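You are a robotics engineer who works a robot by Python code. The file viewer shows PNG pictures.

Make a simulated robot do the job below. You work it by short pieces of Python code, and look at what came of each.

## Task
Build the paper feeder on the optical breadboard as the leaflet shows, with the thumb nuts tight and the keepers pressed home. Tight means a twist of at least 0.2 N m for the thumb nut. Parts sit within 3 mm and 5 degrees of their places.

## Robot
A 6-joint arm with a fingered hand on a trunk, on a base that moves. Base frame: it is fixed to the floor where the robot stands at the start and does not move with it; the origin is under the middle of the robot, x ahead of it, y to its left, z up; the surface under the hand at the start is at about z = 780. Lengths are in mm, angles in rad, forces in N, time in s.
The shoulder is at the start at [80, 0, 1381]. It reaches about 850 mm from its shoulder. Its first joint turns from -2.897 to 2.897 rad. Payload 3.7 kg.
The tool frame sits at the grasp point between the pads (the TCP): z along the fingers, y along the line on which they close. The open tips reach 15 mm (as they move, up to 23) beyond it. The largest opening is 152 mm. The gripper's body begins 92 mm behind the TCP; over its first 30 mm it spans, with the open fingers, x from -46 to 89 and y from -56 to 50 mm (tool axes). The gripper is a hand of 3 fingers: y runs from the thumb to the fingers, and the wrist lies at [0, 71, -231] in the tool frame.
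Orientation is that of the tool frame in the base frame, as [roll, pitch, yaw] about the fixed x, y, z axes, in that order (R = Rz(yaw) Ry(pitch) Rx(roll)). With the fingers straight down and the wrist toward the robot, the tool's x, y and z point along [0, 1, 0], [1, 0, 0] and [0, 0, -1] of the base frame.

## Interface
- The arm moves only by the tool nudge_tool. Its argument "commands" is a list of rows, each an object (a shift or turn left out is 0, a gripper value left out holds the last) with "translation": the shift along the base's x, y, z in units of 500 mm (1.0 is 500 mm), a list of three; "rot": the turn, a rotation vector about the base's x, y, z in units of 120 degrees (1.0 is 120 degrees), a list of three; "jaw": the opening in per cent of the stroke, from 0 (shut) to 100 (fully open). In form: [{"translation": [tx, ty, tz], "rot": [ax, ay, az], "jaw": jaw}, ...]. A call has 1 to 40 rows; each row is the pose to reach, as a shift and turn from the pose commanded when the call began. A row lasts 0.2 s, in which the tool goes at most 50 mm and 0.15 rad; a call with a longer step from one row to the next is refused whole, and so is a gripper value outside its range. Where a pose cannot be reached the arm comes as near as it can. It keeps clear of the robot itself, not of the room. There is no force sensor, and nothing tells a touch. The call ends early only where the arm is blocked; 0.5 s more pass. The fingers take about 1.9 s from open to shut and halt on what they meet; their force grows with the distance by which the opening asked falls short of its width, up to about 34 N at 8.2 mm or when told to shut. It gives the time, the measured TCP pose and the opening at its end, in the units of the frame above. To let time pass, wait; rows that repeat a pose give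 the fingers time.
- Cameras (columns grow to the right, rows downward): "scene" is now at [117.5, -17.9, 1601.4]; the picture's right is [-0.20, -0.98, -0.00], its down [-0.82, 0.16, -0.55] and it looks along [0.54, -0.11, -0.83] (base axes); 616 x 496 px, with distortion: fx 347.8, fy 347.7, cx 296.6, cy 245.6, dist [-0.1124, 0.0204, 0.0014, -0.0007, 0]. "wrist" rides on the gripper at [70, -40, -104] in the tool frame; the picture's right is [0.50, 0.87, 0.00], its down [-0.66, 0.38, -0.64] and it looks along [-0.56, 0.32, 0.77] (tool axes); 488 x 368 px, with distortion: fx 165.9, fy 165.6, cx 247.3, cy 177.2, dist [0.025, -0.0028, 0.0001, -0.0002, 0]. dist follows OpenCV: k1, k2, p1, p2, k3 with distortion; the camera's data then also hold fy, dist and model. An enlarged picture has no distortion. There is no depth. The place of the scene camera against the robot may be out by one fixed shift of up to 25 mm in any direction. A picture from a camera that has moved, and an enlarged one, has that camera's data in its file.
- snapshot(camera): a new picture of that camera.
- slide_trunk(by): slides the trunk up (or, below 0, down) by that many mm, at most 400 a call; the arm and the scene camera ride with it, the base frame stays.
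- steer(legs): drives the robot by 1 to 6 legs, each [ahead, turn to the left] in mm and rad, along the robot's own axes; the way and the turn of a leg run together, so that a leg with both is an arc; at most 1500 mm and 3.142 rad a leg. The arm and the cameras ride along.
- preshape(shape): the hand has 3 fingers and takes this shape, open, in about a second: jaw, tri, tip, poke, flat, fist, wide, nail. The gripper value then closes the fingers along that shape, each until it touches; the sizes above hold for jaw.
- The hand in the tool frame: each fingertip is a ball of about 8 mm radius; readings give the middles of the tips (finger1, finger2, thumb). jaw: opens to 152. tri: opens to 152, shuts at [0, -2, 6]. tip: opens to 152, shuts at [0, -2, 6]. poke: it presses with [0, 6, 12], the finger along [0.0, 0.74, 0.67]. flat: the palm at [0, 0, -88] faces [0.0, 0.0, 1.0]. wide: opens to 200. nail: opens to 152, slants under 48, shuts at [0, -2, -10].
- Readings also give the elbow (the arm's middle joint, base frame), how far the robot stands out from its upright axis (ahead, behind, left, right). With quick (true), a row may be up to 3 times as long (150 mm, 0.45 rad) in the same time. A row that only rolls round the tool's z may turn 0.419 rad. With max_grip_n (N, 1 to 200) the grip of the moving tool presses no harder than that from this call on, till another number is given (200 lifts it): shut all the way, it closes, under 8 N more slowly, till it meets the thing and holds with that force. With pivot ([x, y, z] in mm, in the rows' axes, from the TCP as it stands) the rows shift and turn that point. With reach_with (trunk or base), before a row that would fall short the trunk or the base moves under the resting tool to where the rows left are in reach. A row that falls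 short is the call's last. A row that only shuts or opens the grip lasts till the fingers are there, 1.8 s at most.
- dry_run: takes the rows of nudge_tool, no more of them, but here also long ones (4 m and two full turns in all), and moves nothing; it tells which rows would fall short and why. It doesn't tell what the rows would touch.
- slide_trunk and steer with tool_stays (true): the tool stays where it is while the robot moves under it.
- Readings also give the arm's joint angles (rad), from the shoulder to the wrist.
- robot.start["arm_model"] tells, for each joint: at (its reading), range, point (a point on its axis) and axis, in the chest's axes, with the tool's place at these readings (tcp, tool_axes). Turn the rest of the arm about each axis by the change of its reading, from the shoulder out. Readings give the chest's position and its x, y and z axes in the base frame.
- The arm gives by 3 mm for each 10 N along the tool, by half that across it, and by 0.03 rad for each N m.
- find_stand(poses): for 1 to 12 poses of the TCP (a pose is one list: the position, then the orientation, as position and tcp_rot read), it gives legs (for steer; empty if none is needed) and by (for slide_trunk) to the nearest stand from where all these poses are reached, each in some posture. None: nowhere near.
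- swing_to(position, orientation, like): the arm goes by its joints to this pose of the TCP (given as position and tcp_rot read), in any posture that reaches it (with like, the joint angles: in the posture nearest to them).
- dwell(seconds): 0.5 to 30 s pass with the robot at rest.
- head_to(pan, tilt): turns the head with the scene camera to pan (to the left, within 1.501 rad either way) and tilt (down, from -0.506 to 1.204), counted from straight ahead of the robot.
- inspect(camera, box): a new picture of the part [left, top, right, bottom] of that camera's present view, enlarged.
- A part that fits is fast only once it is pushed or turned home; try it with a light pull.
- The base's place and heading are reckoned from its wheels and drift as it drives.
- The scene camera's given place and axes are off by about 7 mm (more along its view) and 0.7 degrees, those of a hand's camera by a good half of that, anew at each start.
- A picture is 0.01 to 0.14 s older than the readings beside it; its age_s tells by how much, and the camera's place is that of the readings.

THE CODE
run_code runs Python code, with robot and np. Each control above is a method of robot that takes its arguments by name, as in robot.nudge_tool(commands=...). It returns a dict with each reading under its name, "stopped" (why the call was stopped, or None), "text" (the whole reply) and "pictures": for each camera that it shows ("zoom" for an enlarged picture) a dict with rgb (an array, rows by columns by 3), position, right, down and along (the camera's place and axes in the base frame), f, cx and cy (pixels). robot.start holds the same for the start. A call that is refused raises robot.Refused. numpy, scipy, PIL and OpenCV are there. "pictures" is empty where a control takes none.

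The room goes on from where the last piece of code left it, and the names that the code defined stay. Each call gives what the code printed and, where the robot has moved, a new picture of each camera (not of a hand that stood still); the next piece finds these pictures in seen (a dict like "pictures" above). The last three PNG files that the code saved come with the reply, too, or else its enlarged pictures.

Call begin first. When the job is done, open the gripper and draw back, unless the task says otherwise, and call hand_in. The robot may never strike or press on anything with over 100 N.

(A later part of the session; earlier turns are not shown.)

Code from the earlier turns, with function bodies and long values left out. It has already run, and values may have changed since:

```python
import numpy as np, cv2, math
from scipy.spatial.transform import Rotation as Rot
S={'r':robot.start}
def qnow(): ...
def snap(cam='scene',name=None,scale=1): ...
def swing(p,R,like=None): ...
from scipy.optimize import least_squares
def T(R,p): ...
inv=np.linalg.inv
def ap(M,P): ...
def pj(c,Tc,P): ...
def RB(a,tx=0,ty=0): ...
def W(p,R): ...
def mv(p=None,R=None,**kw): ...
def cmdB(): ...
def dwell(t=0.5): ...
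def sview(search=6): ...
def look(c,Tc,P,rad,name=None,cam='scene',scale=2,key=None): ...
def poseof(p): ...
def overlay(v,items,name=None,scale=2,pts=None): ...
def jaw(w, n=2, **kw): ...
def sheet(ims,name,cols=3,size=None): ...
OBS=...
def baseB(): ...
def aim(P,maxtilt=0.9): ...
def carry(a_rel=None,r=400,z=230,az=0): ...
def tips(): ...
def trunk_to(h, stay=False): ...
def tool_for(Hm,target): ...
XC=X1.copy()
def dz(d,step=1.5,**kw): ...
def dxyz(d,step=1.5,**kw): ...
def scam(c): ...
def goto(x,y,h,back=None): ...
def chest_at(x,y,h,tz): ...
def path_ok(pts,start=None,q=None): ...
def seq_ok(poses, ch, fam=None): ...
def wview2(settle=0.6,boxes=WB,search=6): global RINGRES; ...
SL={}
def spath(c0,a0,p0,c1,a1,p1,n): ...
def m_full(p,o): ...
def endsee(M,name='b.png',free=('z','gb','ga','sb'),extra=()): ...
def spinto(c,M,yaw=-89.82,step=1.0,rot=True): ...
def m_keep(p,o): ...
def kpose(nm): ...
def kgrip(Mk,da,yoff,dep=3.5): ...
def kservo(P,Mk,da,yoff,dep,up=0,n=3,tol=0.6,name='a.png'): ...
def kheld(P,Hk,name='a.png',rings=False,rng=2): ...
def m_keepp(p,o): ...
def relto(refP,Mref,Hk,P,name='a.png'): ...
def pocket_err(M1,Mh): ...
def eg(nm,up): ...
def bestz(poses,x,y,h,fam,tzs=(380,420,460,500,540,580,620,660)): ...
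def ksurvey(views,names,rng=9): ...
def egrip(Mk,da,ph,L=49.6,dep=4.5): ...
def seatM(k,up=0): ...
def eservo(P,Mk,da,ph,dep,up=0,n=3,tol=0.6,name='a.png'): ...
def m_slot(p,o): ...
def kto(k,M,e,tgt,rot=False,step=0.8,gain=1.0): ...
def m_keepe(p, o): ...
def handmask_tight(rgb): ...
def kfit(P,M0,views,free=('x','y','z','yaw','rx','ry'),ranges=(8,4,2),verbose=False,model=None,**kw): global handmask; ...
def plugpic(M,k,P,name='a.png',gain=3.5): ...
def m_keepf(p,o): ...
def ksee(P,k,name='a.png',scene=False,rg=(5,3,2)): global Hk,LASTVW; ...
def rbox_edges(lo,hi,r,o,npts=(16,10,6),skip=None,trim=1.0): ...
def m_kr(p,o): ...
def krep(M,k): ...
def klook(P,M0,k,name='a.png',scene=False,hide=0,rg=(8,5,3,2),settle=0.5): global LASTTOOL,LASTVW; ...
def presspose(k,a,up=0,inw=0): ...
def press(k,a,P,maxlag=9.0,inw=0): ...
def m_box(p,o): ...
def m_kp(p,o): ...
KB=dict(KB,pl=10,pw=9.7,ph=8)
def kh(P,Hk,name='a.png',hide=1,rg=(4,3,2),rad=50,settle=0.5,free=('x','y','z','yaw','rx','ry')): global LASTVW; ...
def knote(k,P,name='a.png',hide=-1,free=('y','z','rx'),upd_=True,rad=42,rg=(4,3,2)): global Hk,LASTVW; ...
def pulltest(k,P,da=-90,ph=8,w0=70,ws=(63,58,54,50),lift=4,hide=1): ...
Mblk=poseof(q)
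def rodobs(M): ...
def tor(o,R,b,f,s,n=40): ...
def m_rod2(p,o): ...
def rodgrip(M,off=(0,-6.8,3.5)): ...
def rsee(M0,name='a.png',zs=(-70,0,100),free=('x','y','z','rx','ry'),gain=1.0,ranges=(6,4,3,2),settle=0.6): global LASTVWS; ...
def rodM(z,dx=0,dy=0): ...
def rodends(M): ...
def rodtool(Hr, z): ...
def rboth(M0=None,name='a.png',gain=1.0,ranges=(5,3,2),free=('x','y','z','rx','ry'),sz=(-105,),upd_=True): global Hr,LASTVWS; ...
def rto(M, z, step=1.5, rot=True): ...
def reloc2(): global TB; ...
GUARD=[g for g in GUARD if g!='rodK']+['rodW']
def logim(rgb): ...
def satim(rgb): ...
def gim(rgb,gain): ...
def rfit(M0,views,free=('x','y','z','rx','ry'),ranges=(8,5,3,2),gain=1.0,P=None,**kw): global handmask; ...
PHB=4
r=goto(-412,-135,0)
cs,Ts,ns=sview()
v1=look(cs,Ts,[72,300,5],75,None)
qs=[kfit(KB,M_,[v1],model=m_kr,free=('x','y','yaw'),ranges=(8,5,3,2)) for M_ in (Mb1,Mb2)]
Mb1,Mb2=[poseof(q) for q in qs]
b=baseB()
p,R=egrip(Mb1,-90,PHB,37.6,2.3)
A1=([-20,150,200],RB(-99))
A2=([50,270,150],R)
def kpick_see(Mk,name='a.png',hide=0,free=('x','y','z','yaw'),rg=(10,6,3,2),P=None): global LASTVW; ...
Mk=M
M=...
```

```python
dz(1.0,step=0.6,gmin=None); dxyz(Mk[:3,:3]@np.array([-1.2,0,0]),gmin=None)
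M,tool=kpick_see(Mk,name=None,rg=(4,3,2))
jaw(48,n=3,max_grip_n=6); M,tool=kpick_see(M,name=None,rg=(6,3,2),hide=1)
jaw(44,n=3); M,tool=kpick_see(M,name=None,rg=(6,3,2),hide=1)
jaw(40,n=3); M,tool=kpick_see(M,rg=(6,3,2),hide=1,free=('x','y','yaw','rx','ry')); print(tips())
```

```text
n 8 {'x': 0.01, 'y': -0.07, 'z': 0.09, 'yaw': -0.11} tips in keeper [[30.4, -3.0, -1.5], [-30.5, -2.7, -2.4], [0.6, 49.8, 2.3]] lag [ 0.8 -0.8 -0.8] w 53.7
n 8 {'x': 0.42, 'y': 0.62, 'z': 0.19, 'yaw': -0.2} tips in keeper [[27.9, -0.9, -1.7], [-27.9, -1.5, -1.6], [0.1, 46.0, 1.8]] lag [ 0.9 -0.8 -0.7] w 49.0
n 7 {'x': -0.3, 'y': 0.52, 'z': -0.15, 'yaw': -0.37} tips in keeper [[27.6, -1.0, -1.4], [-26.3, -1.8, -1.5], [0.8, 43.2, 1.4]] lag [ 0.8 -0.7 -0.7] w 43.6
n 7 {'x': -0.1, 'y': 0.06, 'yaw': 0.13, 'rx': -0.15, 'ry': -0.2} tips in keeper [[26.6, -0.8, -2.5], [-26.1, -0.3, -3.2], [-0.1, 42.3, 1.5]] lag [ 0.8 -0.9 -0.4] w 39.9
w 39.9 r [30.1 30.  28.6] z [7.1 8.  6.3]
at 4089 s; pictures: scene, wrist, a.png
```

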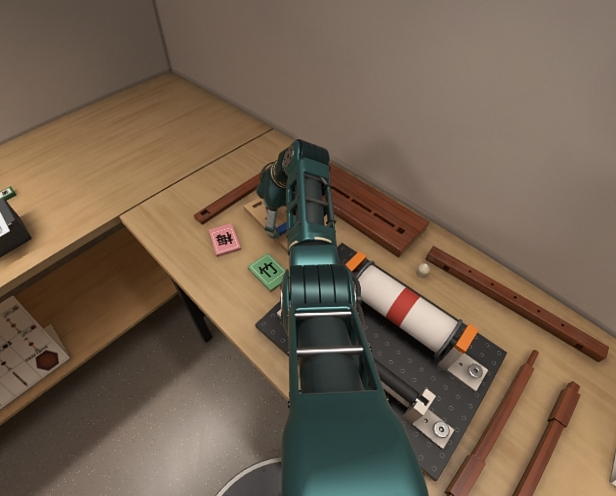

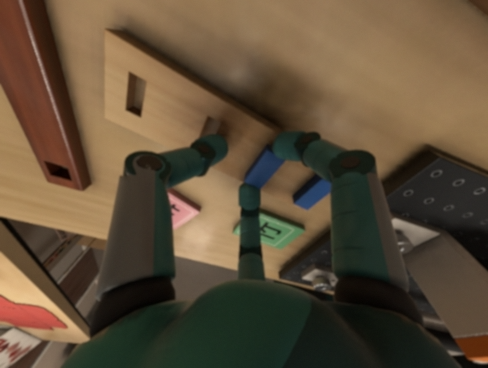

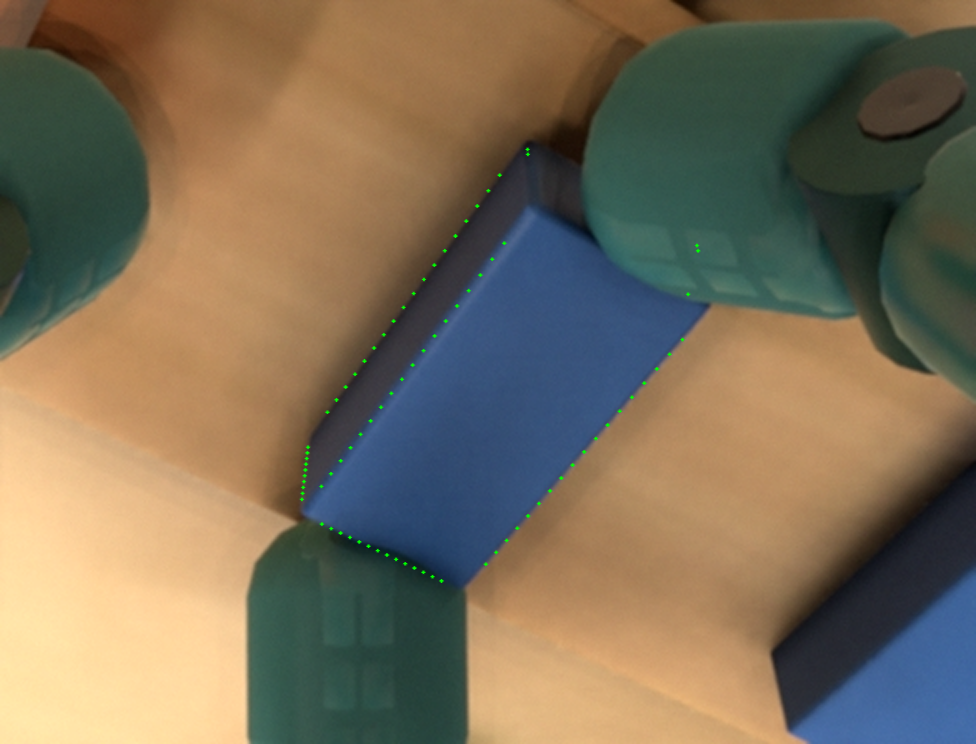

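```python
jaw(36,n=3); M,tool=kpick_see(M,name=None,rg=(6,3,2),hide=1,free=('x','y','yaw','rx','ry')); print(tips()); Hk=inv(tool)@M
def b2z():
    # height and tilt check of the block through the other keeper / block edge in the scene view
    c=snap('scene'); return look(c,scam(c),ap(Mblk,[0,-40,0]),90,None)['rgb']
i0=LASTVW['rgb']; w0=snap('wrist')['rgb']
dz(3,step=0.6,gmin=None)
c,Tc,n=wview2(); tool=Tc@inv(XC); M,tool=kpick_see(tool@Hk,rg=(10,6,3,2),hide=1,free=('x','y','z','yaw','rx','ry')); print(tips(),M[:3,3])
```

```text
n 7 {'x': -0.33, 'y': -0.21, 'yaw': -0.04, 'rx': 0.19, 'ry': 0.1} tips in keeper [[25.8, -1.0, -1.9], [-24.0, -1.1, -1.7], [0.2, 39.2, 1.6]] lag [ 0.3 -1.6 -0.6] w 36.2
w 36.2 r [29.2 28.2 26.1] z [6.4 6.3 5.8]
n 8 {'x': -0.52, 'y': 0.26, 'z': 0.34, 'yaw': 1.01, 'rx': 0.12, 'ry': -1.71} tips in keeper [[24.0, -1.4, -2.6], [-23.1, -0.5, -2.6], [1.4, 38.9, 1.1]] lag [ 0.6 -1.5 -1. ] w 36.3
w 36.3 r [27.2 27.6 26.1] z [6.1 7.6 5.8] [ 75.944 325.023  12.053]
at 4094 s; pictures: scene, wrist, a.png
```

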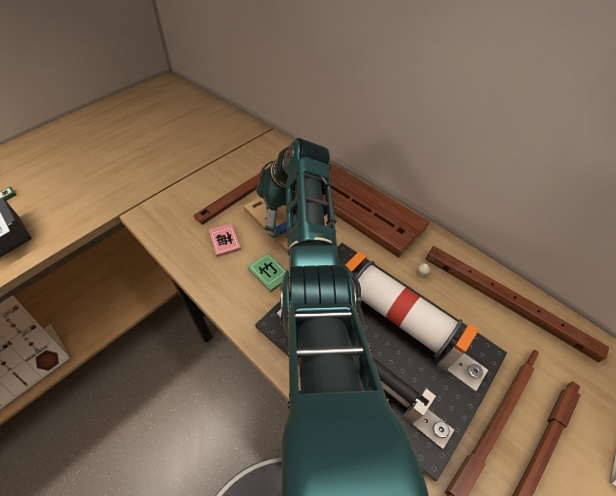

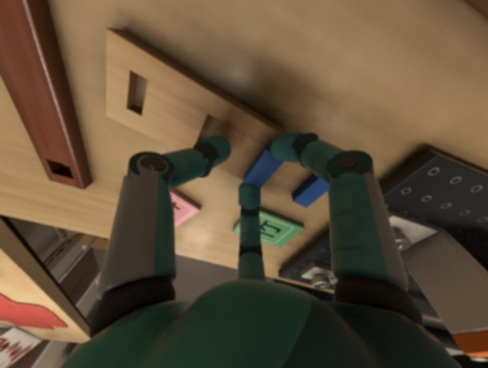

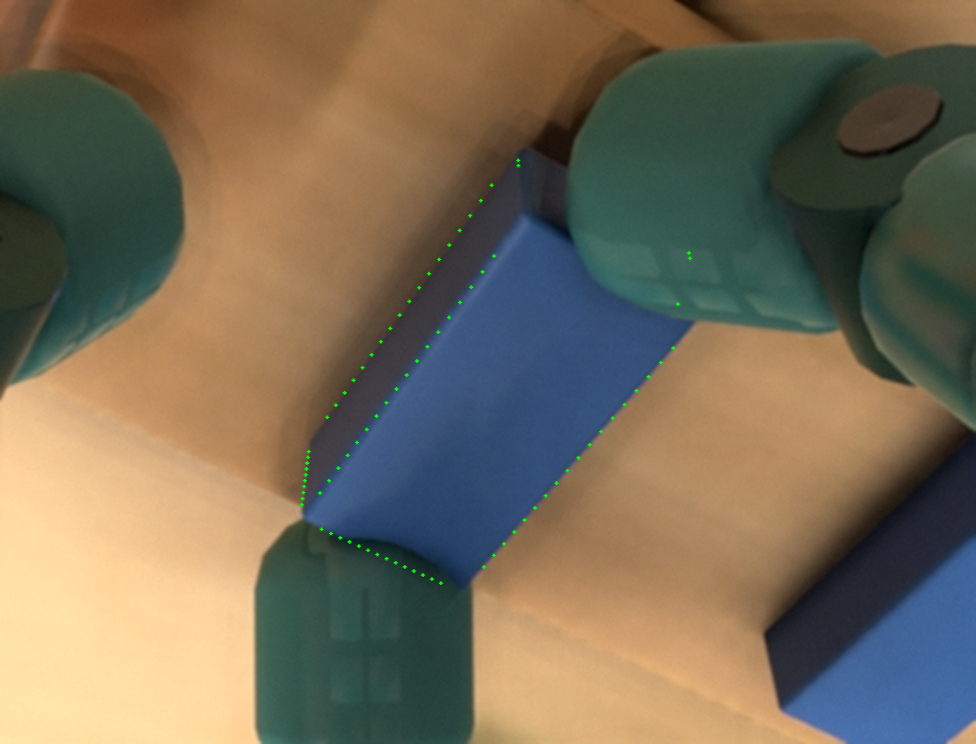

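```python
Hk=inv(tool)@M
def otherz(Mo,name=None):
    c,Tc,n=wview2(settle=0); vw=look(c,Tc,ap(Mo,[0,0,-6]),40,None,'wrist')
    q=kfit(KB,Mo,[vw],model=m_kr,ranges=(14,8,4,2),free=('x','y','z'))
    if name: overlay(dict(vw,rgb=gim(vw['rgb'],1.5)),[(m_kr,q)],name)
    return poseof(q)
Mo=otherz(Mb2); print('other',Mo[:3,3])
for i in range(3):
    dz(3,step=0.7,gmin=None); dwell(0.4); Mo2_=otherz(Mo,'b.png'); print('other',Mo2_[:3,3],tips())
    if Mo2_[2,3]-Mo[2,3]>1.5: break
c,Tc,n=wview2(); tool=Tc@inv(XC); M,tool=kpick_see(tool@Hk,rg=(10,6,3,2),hide=1,free=('x','y','z','yaw','rx','ry')); print(tips(),M[:3,3])
```

```text
other [ 68.338 269.475   8.27 ]
Traceback (most recent call last):
  File "code374", line 10, in <module>
    dz(3,step=0.7,gmin=None); dwell(0.4); Mo2_=otherz(Mo,'b.png'); print('other',Mo2_[:3,3],tips())
                              ~~~~~^^^^^
  File "code19", line 2, in dwell
    def dwell(t=0.5): return upd(robot.dwell(seconds=t))
                                 ~~~~~~~~~~~^^^^^^^^^^^
Refused: 0.4 is not a number from 0.5 to 30
at 4095 s; pictures: scene, wrist, 7956_zoom.png, 7957_zoom.png, 7958_zoom.png
```

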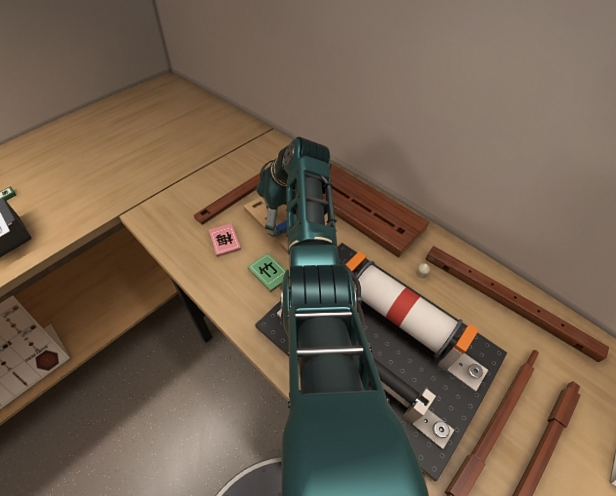

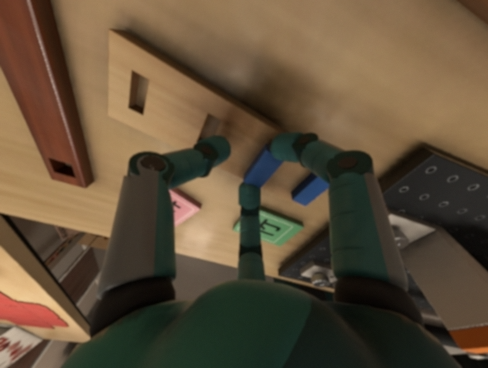

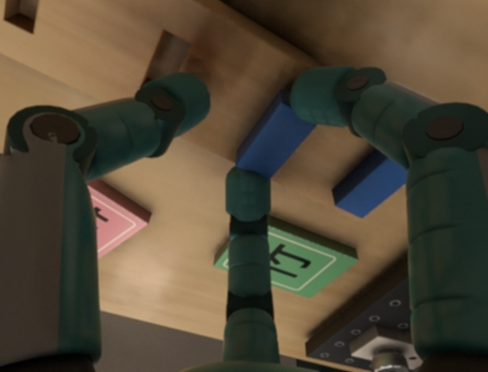

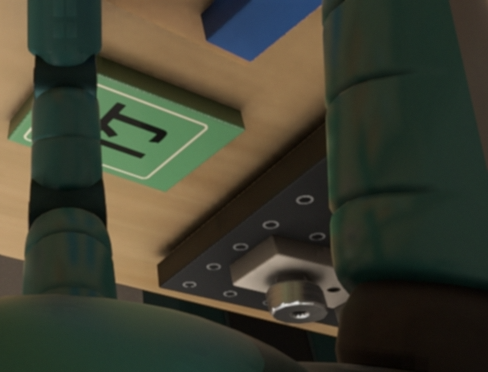

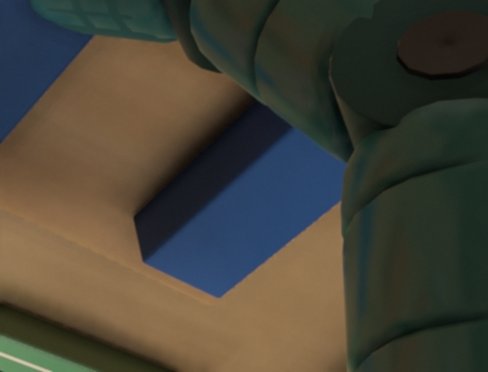

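```python
for i in range(3):
    dwell(0.5); Mo2_=otherz(Mo,None); print('other',Mo2_[:3,3],tips())
    if Mo2_[2,3]-Mo[2,3]>1.5: break
    dz(3,step=0.7,gmin=None)
c,Tc,n=wview2(); tool=Tc@inv(XC); M,tool=kpick_see(tool@Hk,rg=(10,6,3,2),hide=1,free=('x','y','z','yaw','rx','ry')); print(tips(),M[:3,3]); print('other',otherz(Mo)[:3,3])
```

```text
other [ 68.347 269.521   8.286] w 36.1 r [27.2 27.5 26.1] z [6.1 6.5 5.8]
other [ 68.04  269.291   7.896] w 36.1 r [27.2 27.5 26.1] z [6.1 6.5 5.8]
other [ 68.324 269.556   8.253] w 36.0 r [27.2 27.5 26.1] z [6.1 6.5 5.8]
n 10 {'x': -0.02, 'y': 0.15, 'z': 0.08, 'yaw': -0.26, 'rx': 0.52, 'ry': 0.06} tips in keeper [[24.0, -1.5, -2.7], [-22.9, -1.1, -1.7], [1.2, 38.8, 0.6]] lag [ 0.4 -1.2 -2.4] w 35.7
w 35.7 r [27.2 27.5 26.1] z [6.1 6.5 5.8] [ 75.73  325.516  22.793]
other [ 68.456 269.537   8.15 ]
at 4102 s; pictures: scene, wrist, a.png
```

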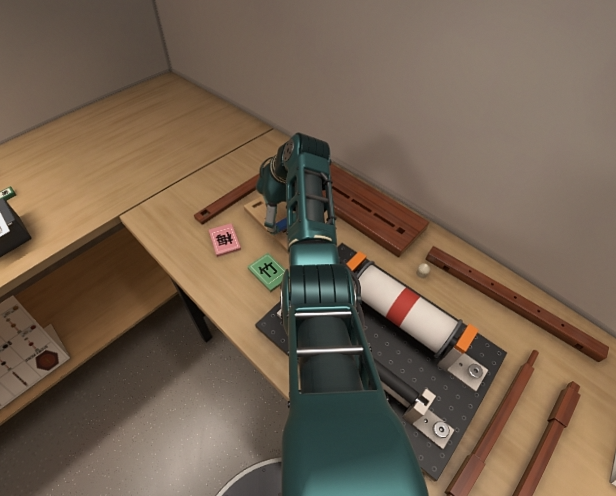

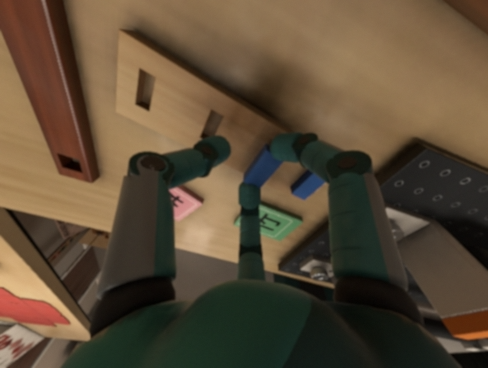

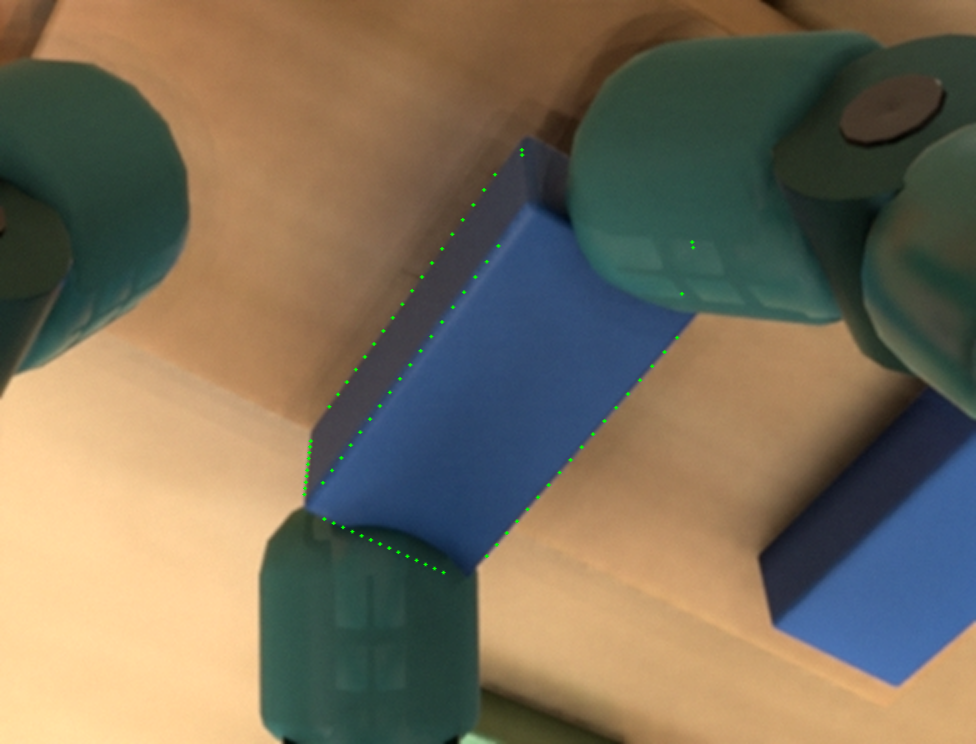

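```python
Hk=inv(tool)@M; dwell(4); Hk,tool=kh(dict(KB,plug=0),Hk,name=None,rg=(5,3,2)); print(Hk.round(3))
OBS.pop('kb1'); GUARD=[g for g in GUARD if g!='kb1']
dz(70,step=10,gmin=None); mv(*A2,step=15); trunk_to(500,stay=True)
mv([-40,170,170],RB(-92),step=15,astep=0.05); trunk_to(620,stay=True)
Hk,tool=kh(dict(KB,plug=0),Hk,name=None,rg=(5,3,2)); print(Hk.round(3))
t=tool_for(Hk,seatM('NL',30)); print(t[0].round(1),t[1].round(2),path_ok([t,(t[0]-[0,0,32],t[1])]))
mv(*t,step=10,astep=0.04)
M,e=knote('NL',dict(KB),hide=1,free=('x','y','z','yaw','rx','ry'),upd_=False)
```

```text
shift {'x': 0.09, 'y': -0.0, 'z': 0.13, 'yaw': -0.09, 'rx': 0.33, 'ry': 0.2} n 10 w 36.3 r [27.2 27.5 26.1] z [6.1 6.5 5.8]
[[ 1.    -0.009 -0.027 -0.727]
 [-0.01  -0.999 -0.052 12.673]
 [-0.026  0.052 -0.998  4.082]
 [ 0.     0.     0.     1.   ]]
shift {'x': -0.27, 'y': 0.5, 'z': 0.45, 'yaw': 0.17, 'rx': -2.14, 'ry': -0.88} n 54 w 36.3 r [27.2 27.5 26.1] z [6.1 6.5 5.8]
[[ 0.999 -0.01  -0.043 -1.014]
 [-0.014 -0.996 -0.089 12.152]
 [-0.041  0.089 -0.995  3.663]
 [ 0.     0.     0.     1.   ]]
[-74.1 126.  117.4] [[ 1.   -0.02 -0.04]
 [-0.01 -1.    0.09]
 [-0.04 -0.09 -1.  ]] True
n 47 shift {'x': 0.38, 'y': -0.09, 'z': -0.15, 'yaw': -0.16, 'rx': 0.45, 'ry': 0.43} lag [-0.1 -1.9 -2. ] w 36.3 r [27.2 27.5 26.1] z [6.1 6.5 5.8]
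  plug off [ 0.1  -1.83 27.81] top off [ 0.2  -2.01 27.81] rot [ 0.51  0.27 -0.44]
at 4122 s; pictures: scene, wrist, a.png
```

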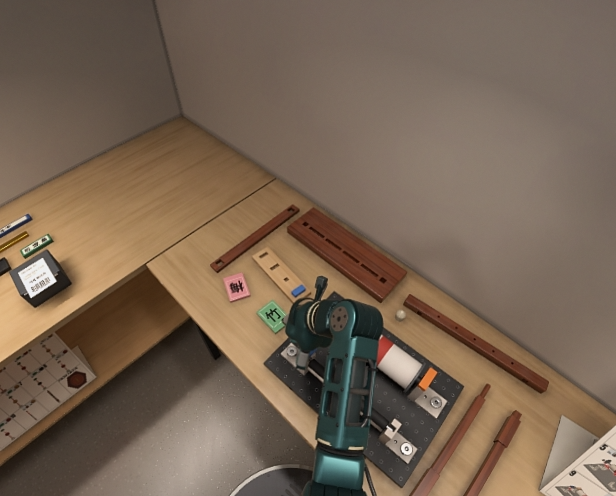

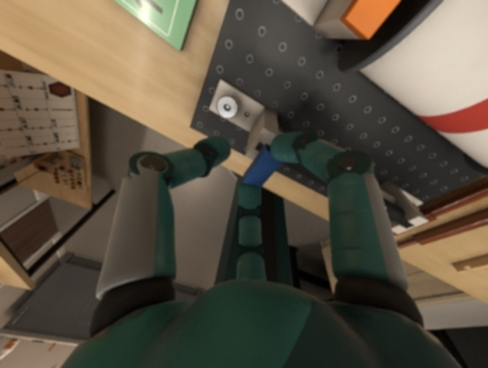

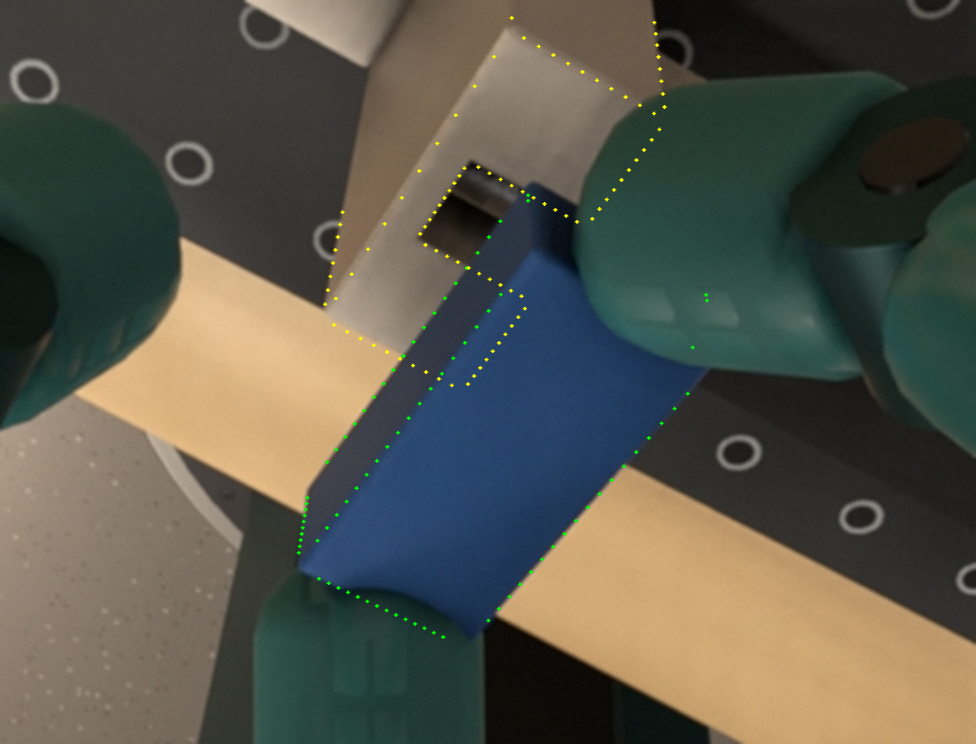

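```python
aim(seatM('NL')[:3,3]); dwell(0.5)
def kboth(k,P,name='a.png',hide=1,free=('x','y','z','yaw','rx','ry'),rg=(5,3,2),upd_=True,use=True):
    global Hk,LASTVWS
    c,Tc,n=wview2(settle=0.5); tool=Tc@inv(XC); M0=tool@Hk
    vw=look(c,Tc,ap(M0,[0,0,-14]),40,None,'wrist'); cs,Ts,ns=sview(); vs=look(cs,Ts,ap(M0,[0,0,-14]),42,None); LASTVWS=[vw,vs]
    h0=ap(inv(seatM(k)),M0[:3,3])[2]
    q=kfit(dict(P,hide=hide,plug=int(h0>8.3)),M0,[vw,vs] if use else [vw],model=m_kp,ranges=rg,free=free); M=poseof(q)
    print('n',n,ns,'shift',{k_:round(float(q[k_]),2) for k_ in free},'lag',(tool[:3,3]-cmdB()[0]).round(1),tips())
    if name: sheet([overlay(dict(v,rgb=gim(v['rgb'],1.6)),[(m_kp,q),(m_slot,SL[k]['q'])],scale=s_) for v,s_ in ((vw,1.8),(vs,1.5))],name,cols=2)
    if upd_: Hk=inv(tool)@M
    return M,krep(M,k)
M,e=kboth('NL',KB,upd_=False,use=False)
```

```text
n 47 47 shift {'x': 0.49, 'y': -0.02, 'z': 0.03, 'yaw': 0.06, 'rx': 0.44, 'ry': -0.12} lag [-0.1 -1.9 -2. ] w 36.3 r [27.2 27.5 26.1] z [6.1 6.5 5.8]
  plug off [ 0.46 -1.73 27.99] top off [ 0.36 -1.9  27.99] rot [ 0.5  -0.27 -0.21]
at 4124 s; pictures: scene, wrist, a.png
```

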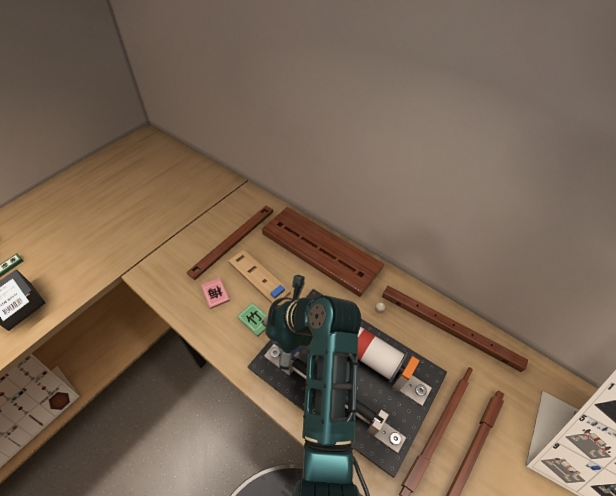

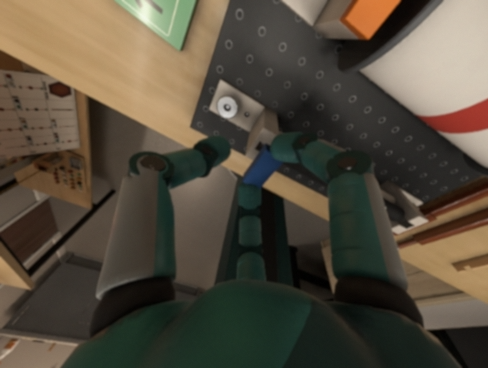

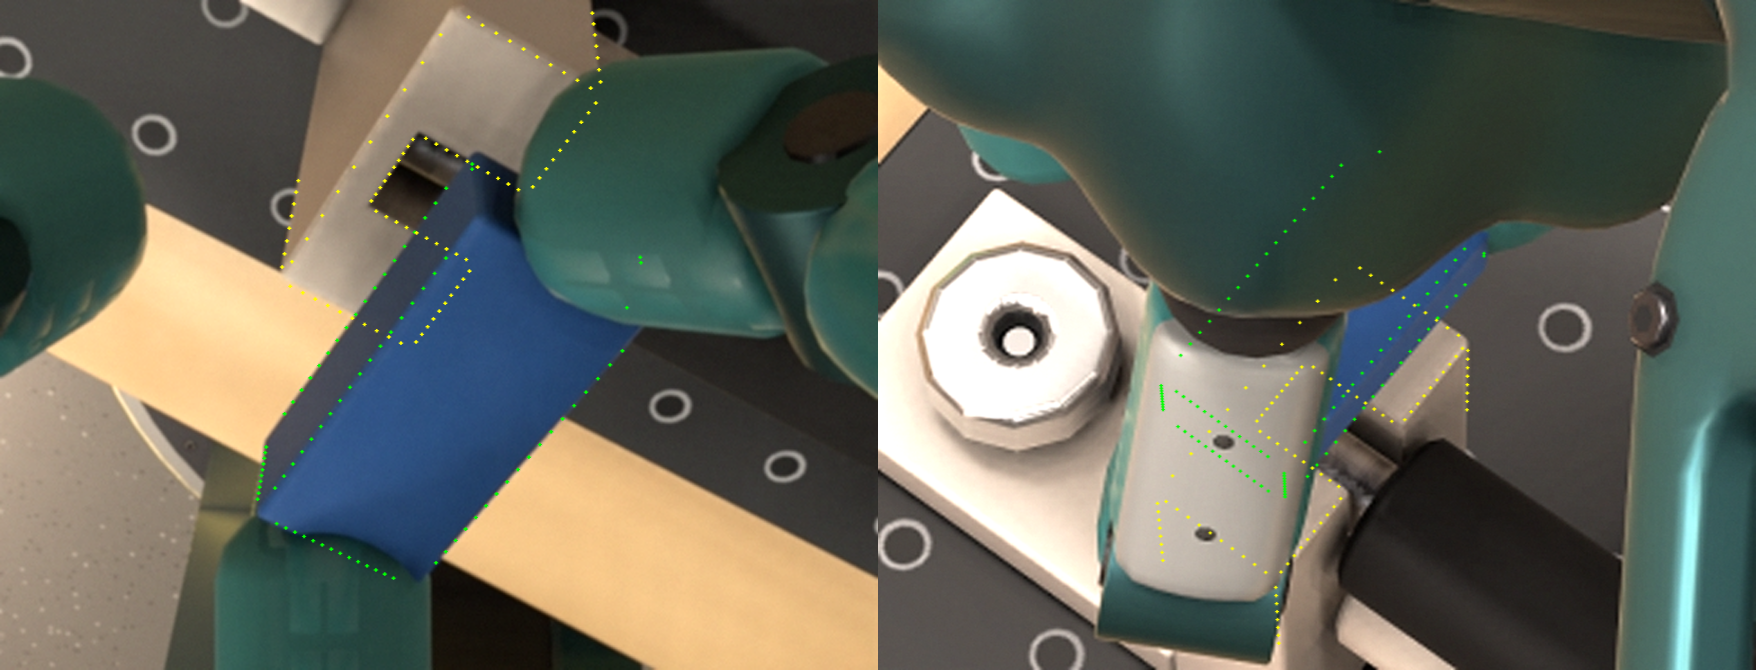

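```python
M,e=kboth('NL',KB,upd_=False,rg=(14,9,5,3,2))
```

```text
n 47 47 shift {'x': 1.28, 'y': -0.07, 'z': -0.19, 'yaw': -0.92, 'rx': 0.23, 'ry': 2.63} lag [-0.1 -1.9 -2. ] w 36.3 r [27.2 27.5 26.1] z [6.1 6.5 5.8]
  plug off [ 0.29 -1.83 27.79] top off [ 1.15 -1.95 27.78] rot [ 0.31  2.48 -1.2 ]
at 4125 s; pictures: scene, wrist, a.png
```

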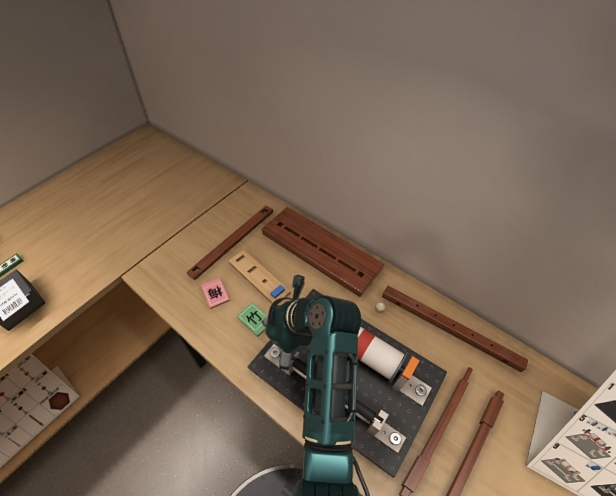

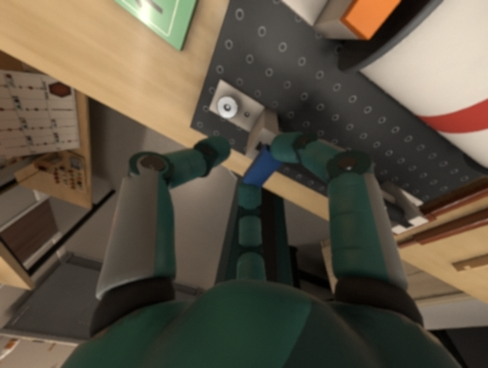

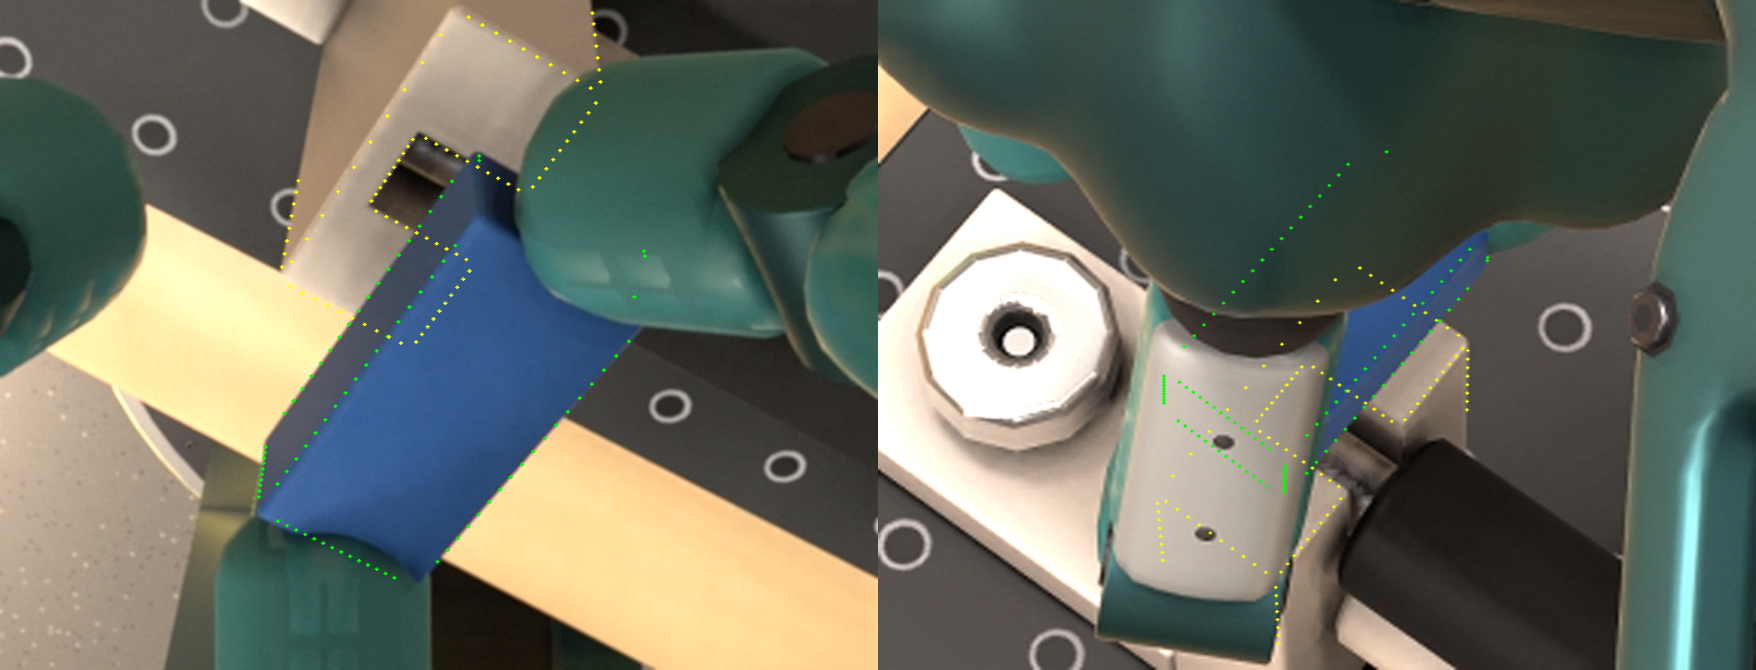

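```python
M,e=kboth('NL',KB,name=None,rg=(14,9,5,3,2)); print(Hk.round(3))
kto('NL',M,e,[0,-0.7,12],rot=True,step=3)
M,e=kboth('NL',KB,name=None,upd_=False,free=('x','y','z'))
kto('NL',M,e,[0,-0.7,9.6],gain=0.9)
M,e=kboth('NL',KB,upd_=False,free=('x','y','z'))
```

```text
n 47 47 shift {'x': -0.06, 'y': -0.16, 'z': -0.38, 'yaw': 0.11, 'rx': 0.44, 'ry': -0.47} lag [-0.1 -1.9 -2. ] w 36.3 r [27.2 27.5 26.1] z [6.1 6.5 5.8]
  plug off [ 0.03 -1.86 27.6 ] top off [-0.18 -2.03 27.6 ] rot [ 0.5  -0.62 -0.16]
[[ 0.999 -0.013 -0.051 -1.058]
 [-0.017 -0.997 -0.081 12.347]
 [-0.049  0.082 -0.995  4.027]
 [ 0.     0.     0.     1.   ]]
n 44 47 shift {'x': 0.67, 'y': 0.17, 'z': 0.5} lag [-0.5 -0.6 -0.8] w 36.3 r [27.2 27.5 26.1] z [6.1 6.5 5.8]
  plug off [ 0.31  0.68 13.75] top off [ 0.37  0.73 13.75] rot [-0.14  0.18  0.35]
n 41 47 shift {'x': 0.03, 'y': 0.01, 'z': 0.11} lag [ 0.3 -1.3  0. ] w 36.3 r [27.2 27.5 26.1] z [6.1 6.5 5.8]
  plug off [ 0.11 -1.43  9.99] top off [ 0.16 -1.38  9.99] rot [-0.13  0.14  0.34]
at 4129 s; pictures: scene, wrist, a.png
```

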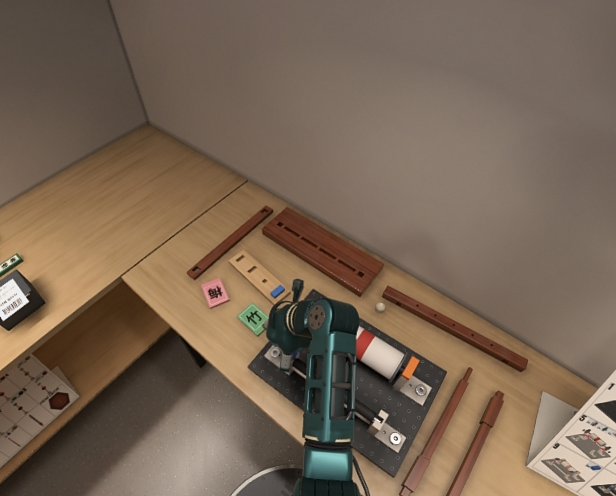

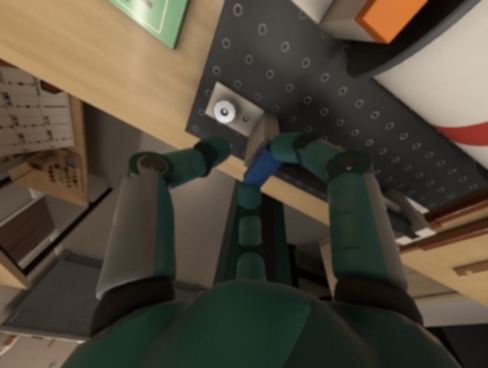

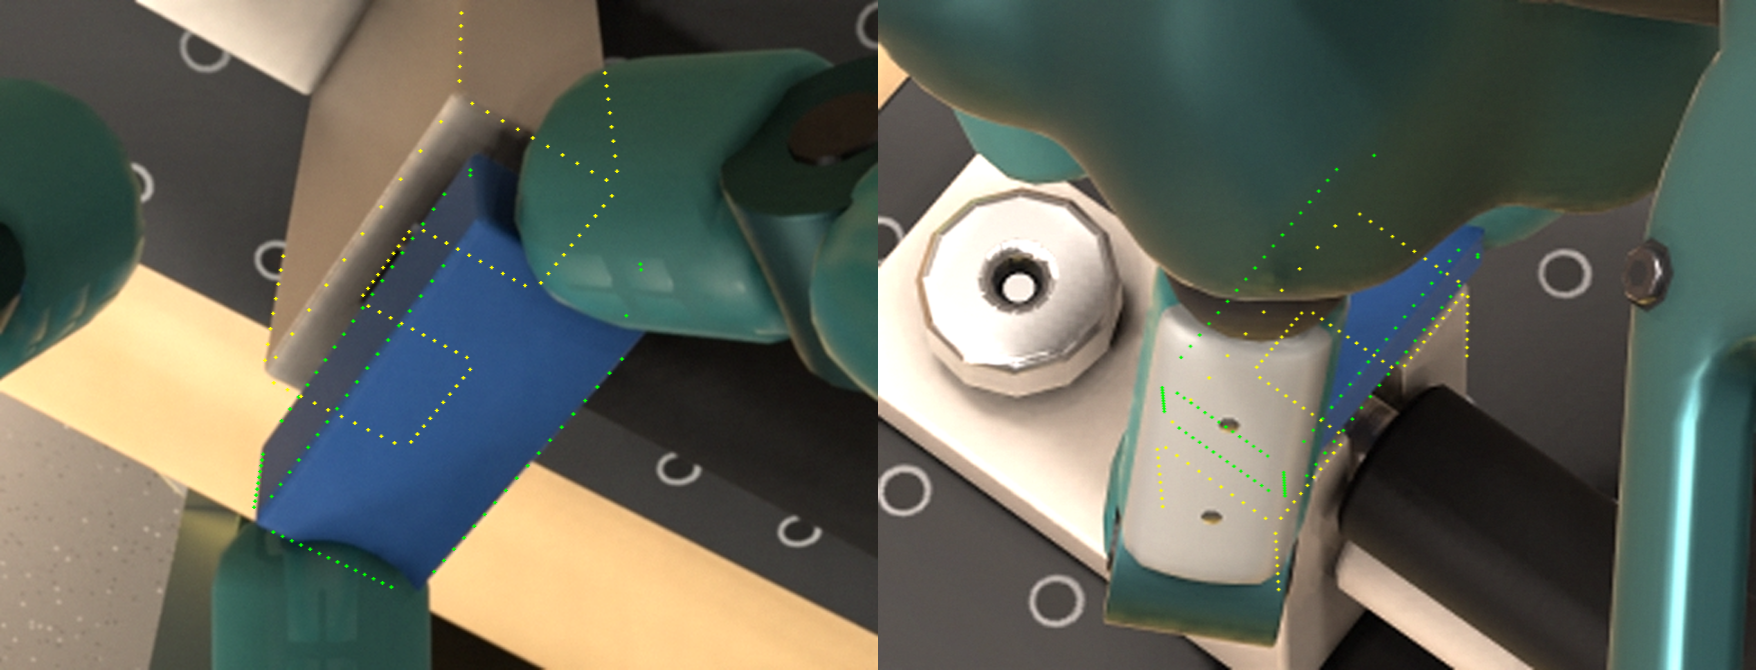

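```python
def rbox_pts(P):
    a,b,h,r=P['L']/2,P['Wd']/2,P['h'],P['r']; cs=np.array([[sx*(a-r),sy*(b-r),z] for sx in (1,-1) for sy in (1,-1) for z in (-r,-h+r)])
    d=np.random.RandomState(0).randn(150,3); d/=np.linalg.norm(d,axis=1)[:,None]
    return (cs[:,None]+r*d[None]).reshape(-1,3)
def bluecont(v,M0,P):
    f=cv2.GaussianBlur(v['rgb'].astype(np.float32),(0,0),0.7); R_,G_,B_=f[...,0],f[...,1],f[...,2]
    s=(B_-np.maximum(R_,G_))/(B_+8)
    m=(s>0.09).astype(np.uint8); m=cv2.morphologyEx(m,cv2.MORPH_OPEN,np.ones((3,3),np.uint8))
    hand=((G_-R_)/(G_+8)>0.14)&(s<0.09); hand=cv2.morphologyEx(hand.astype(np.uint8),cv2.MORPH_OPEN,np.ones((5,5),np.uint8)); hand=cv2.dilate(hand,np.ones((11,11),np.uint8))
    cs,_=cv2.findContours(m,cv2.RETR_EXTERNAL,cv2.CHAIN_APPROX_NONE); c=max(cs,key=len)[:,0].astype(float)
    t=np.roll(c,-3,0)-np.roll(c,3,0); t/=np.linalg.norm(t,axis=1)[:,None]+1e-9; nn=np.c_[-t[:,1],t[:,0]]
    if cv2.pointPolygonTest(c.astype(np.float32),tuple((c[5]+2*nn[5]).astype(float)),False)>0: nn=-nn
    ok=hand[c[:,1].astype(int),c[:,0].astype(int)]==0
    # sub-pixel: steepest colour change along the normal
    ss=np.arange(-4,4.01,0.25); X=(c[:,None,:]+ss[None,:,None]*nn[:,None,:]).astype(np.float32)
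    pr=cv2.remap(f,X[...,0],X[...,1],cv2.INTER_LINEAR); g=np.linalg.norm(pr[:,4:]-pr[:,:-4],axis=2); w=np.maximum(g-0.7*g.max(1,keepdims=True),0); off=(w*ss[2:-2]).sum(1)/(w.sum(1)+1e-9)
    c=c+off[:,None]*nn
    hull=cv2.convexHull(pj(v,v['T'],ap(M0,rbox_pts(P))).astype(np.float32))
    d=np.array([cv2.pointPolygonTest(hull,tuple(p),True) for p in c])
    return c[ok&(np.abs(d)<18)][::2]
def hulld(uv,pts):
    h=cv2.convexHull(uv.astype(np.float32),returnPoints=False)[:,0]; H=uv[h]; e=np.roll(H,-1,0)-H; L=np.linalg.norm(e,axis=1); k=L>1e-6; H=H[k]; e=e[k]/L[k,None]; n=np.c_[e[:,1],-e[:,0]]
    if ((H.mean(0)-H)*n).sum(1).mean()>0: n=-n
    return ((pts[:,None]-H[None])*n[None]).sum(2).max(1)
def silfit(P,M0,views,prior=(3,3,3,4,4,4),name='a.png',k=None):
    pts=rbox_pts(P); cs=[bluecont(v,M0,P) for v in views]
    def MM(x): return M0@T(Rot.from_rotvec(np.radians(x[3:])).as_matrix(),x[:3])
    f=lambda x: np.r_[np.concatenate([hulld(pj(v,v['T'],ap(MM(x),pts)),c) for v,c in zip(views,cs) if len(c)]),x/np.array(prior)*1.5]
    s=least_squares(f,np.zeros(6),loss='cauchy',f_scale=3,diff_step=None); s=least_squares(f,s.x,loss='cauchy',f_scale=0.8)
    M=MM(s.x); print('silfit',[len(c) for c in cs],'med %.2f'%np.median(np.abs(s.fun[:-6])),s.x.round(2))
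    if name:
        ims=[]
        for v,c in zip(views,cs):
            sc=880/v['rgb'].shape[1]; im=overlay(dict(v,rgb=gim(v['rgb'],1.6)),[(m_slot,SL[k]['q'])] if k else [],scale=sc)
            h=cv2.convexHull(((pj(v,v['T'],ap(M,pts))+.5)*sc-.5).astype(np.float32)); cv2.polylines(im,[(h*16).astype(np.int32)],True,(255,255,0),1,cv2.LINE_AA,4)
            for u in c: cv2.circle(im,(int((u[0]+.5)*sc*16),int((u[1]+.5)*sc*16)),14,(255,0,0),-1,cv2.LINE_AA,4)
            ims.append(im)
        sheet(ims,name,cols=len(ims))
    return M
Ms=silfit(KB,M,LASTVWS); e=krep(Ms,'NL'); tool=LASTVWS[0]['T']@inv(XC); print((inv(tool)@Ms).round(3))
Ms1=silfit(KB,M,LASTVWS[:1],name=None); krep(Ms1,'NL')
```

```text
silfit [180, 78] med 0.40 [ 1.03 -0.27 -0.1   2.04  2.62 -1.05]
  plug off [ 0.23 -0.98  9.92] top off [ 1.19 -1.65  9.89] rot [ 1.91  2.77 -0.71]
[[ 1.     0.005 -0.005 -0.005]
 [ 0.004 -0.999 -0.046 12.585]
 [-0.005  0.046 -0.999  3.944]
 [ 0.     0.     0.     1.   ]]
silfit [180] med 0.21 [1.21 0.27 0.68 0.09 0.08 0.01]
  plug off [ 1.3  -1.12 10.67] top off [ 1.38 -1.11 10.67] rot [-0.03  0.22  0.36]
at 4129 s; pictures: a.png
```

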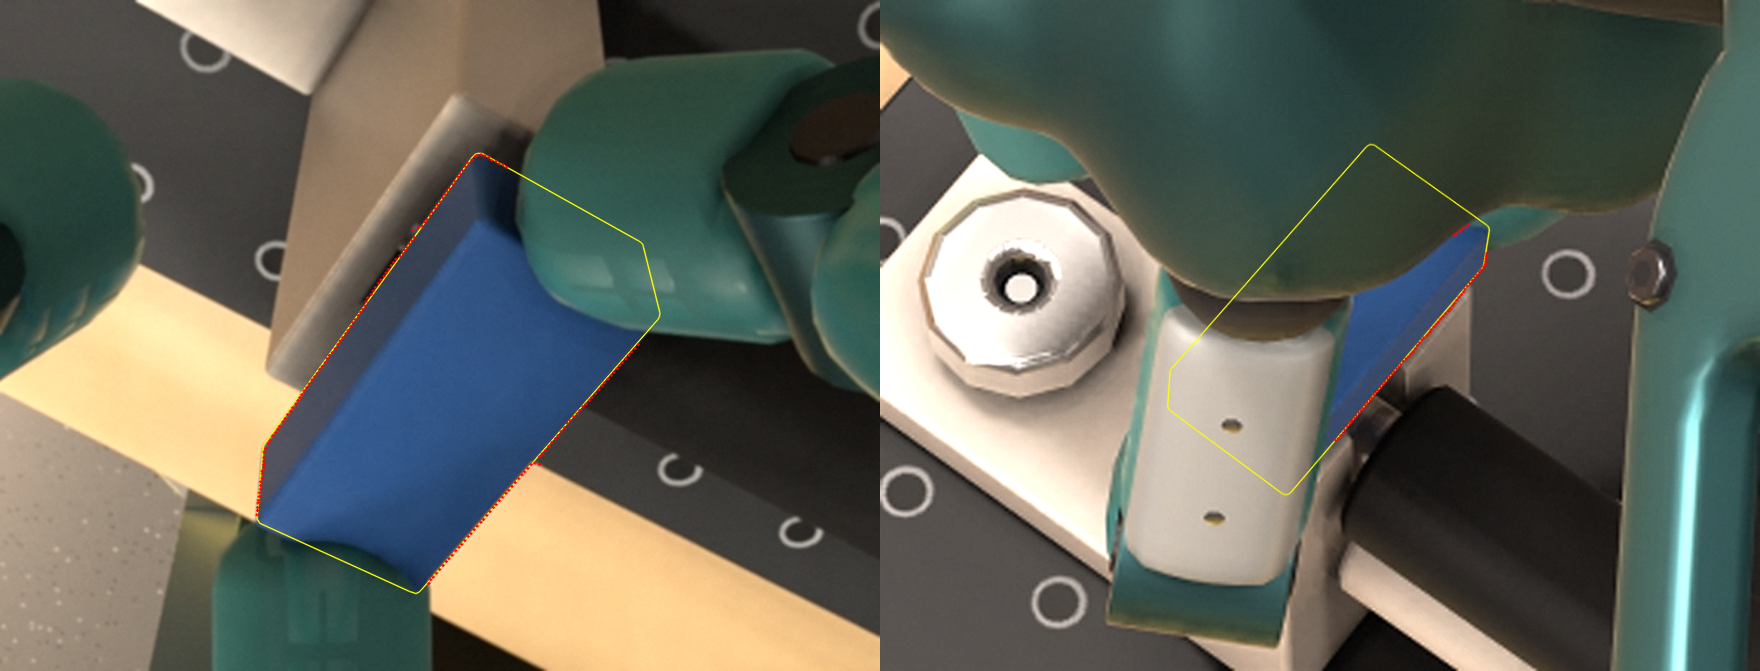

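```python
Hk=inv(tool)@Ms
def know(k,fit=False,name=None,P=None):
    global LASTVWS,Hk
    c,Tc,n=wview2(settle=0.5); tool=Tc@inv(XC); M=tool@Hk
    if fit:
        vw=look(c,Tc,ap(M,[0,0,-14]),40,None,'wrist'); cs,Ts,ns=sview(); vs=look(cs,Ts,ap(M,[0,0,-14]),42,None); LASTVWS=[vw,vs]
        M=silfit(P or KB,M,LASTVWS if fit==2 else LASTVWS[:1],name=name,prior=(2,2,2,2,2,2) if fit==2 else (.7,.7,.7,1,.5,.5))
    print('n',n,'lag',(tool[:3,3]-cmdB()[0]).round(1),end=''); return M,krep(M,k)
kto('NL',Ms,e,[0,-0.7,10],rot=True)
M,e=know('NL',2)
for i in range(3):
    if abs(e[0])<0.3 and abs(e[1]+0.8)<0.6 and e[2]<10.2: break
    kto('NL',M,e,[0,-0.7,9.3],gain=0.8); M,e=know('NL')
M,e=know('NL',2,'a.png')
```

```text
silfit [178, 95] med 0.25 [ 0.03  0.02  0.08  0.13  0.01 -0.03]
n 41 lag [-0.2 -1.2 -0. ]  plug off [-0.44 -0.51 10.  ] top off [-0.51 -0.53 10.  ] rot [ 0.07 -0.2  -0.42]
n 40 lag [-0.6 -1.  -0.4]  plug off [-0.52 -0.56  8.86] top off [-0.6  -0.55  8.86] rot [-0.05 -0.23 -0.38]
n 40 lag [ 0.3 -1.1 -0. ]  plug off [ 0.77 -0.73  9.64] top off [ 0.68 -0.72  9.64] rot [-0.04 -0.25 -0.37]
n 40 lag [-0.6 -0.9  0.1]  plug off [-0.66 -0.51  9.45] top off [-0.75 -0.49  9.45] rot [-0.05 -0.23 -0.38]
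silfit [183, 96] med 0.26 [ 0.05  0.03  0.09  0.13  0.04 -0.05]
n 40 lag [-0.5 -0.8  0.2]  plug off [-0.57 -0.4   9.59] top off [-0.64 -0.42  9.59] rot [ 0.08 -0.2  -0.42]
at 4135 s; pictures: scene, wrist, a.png
```

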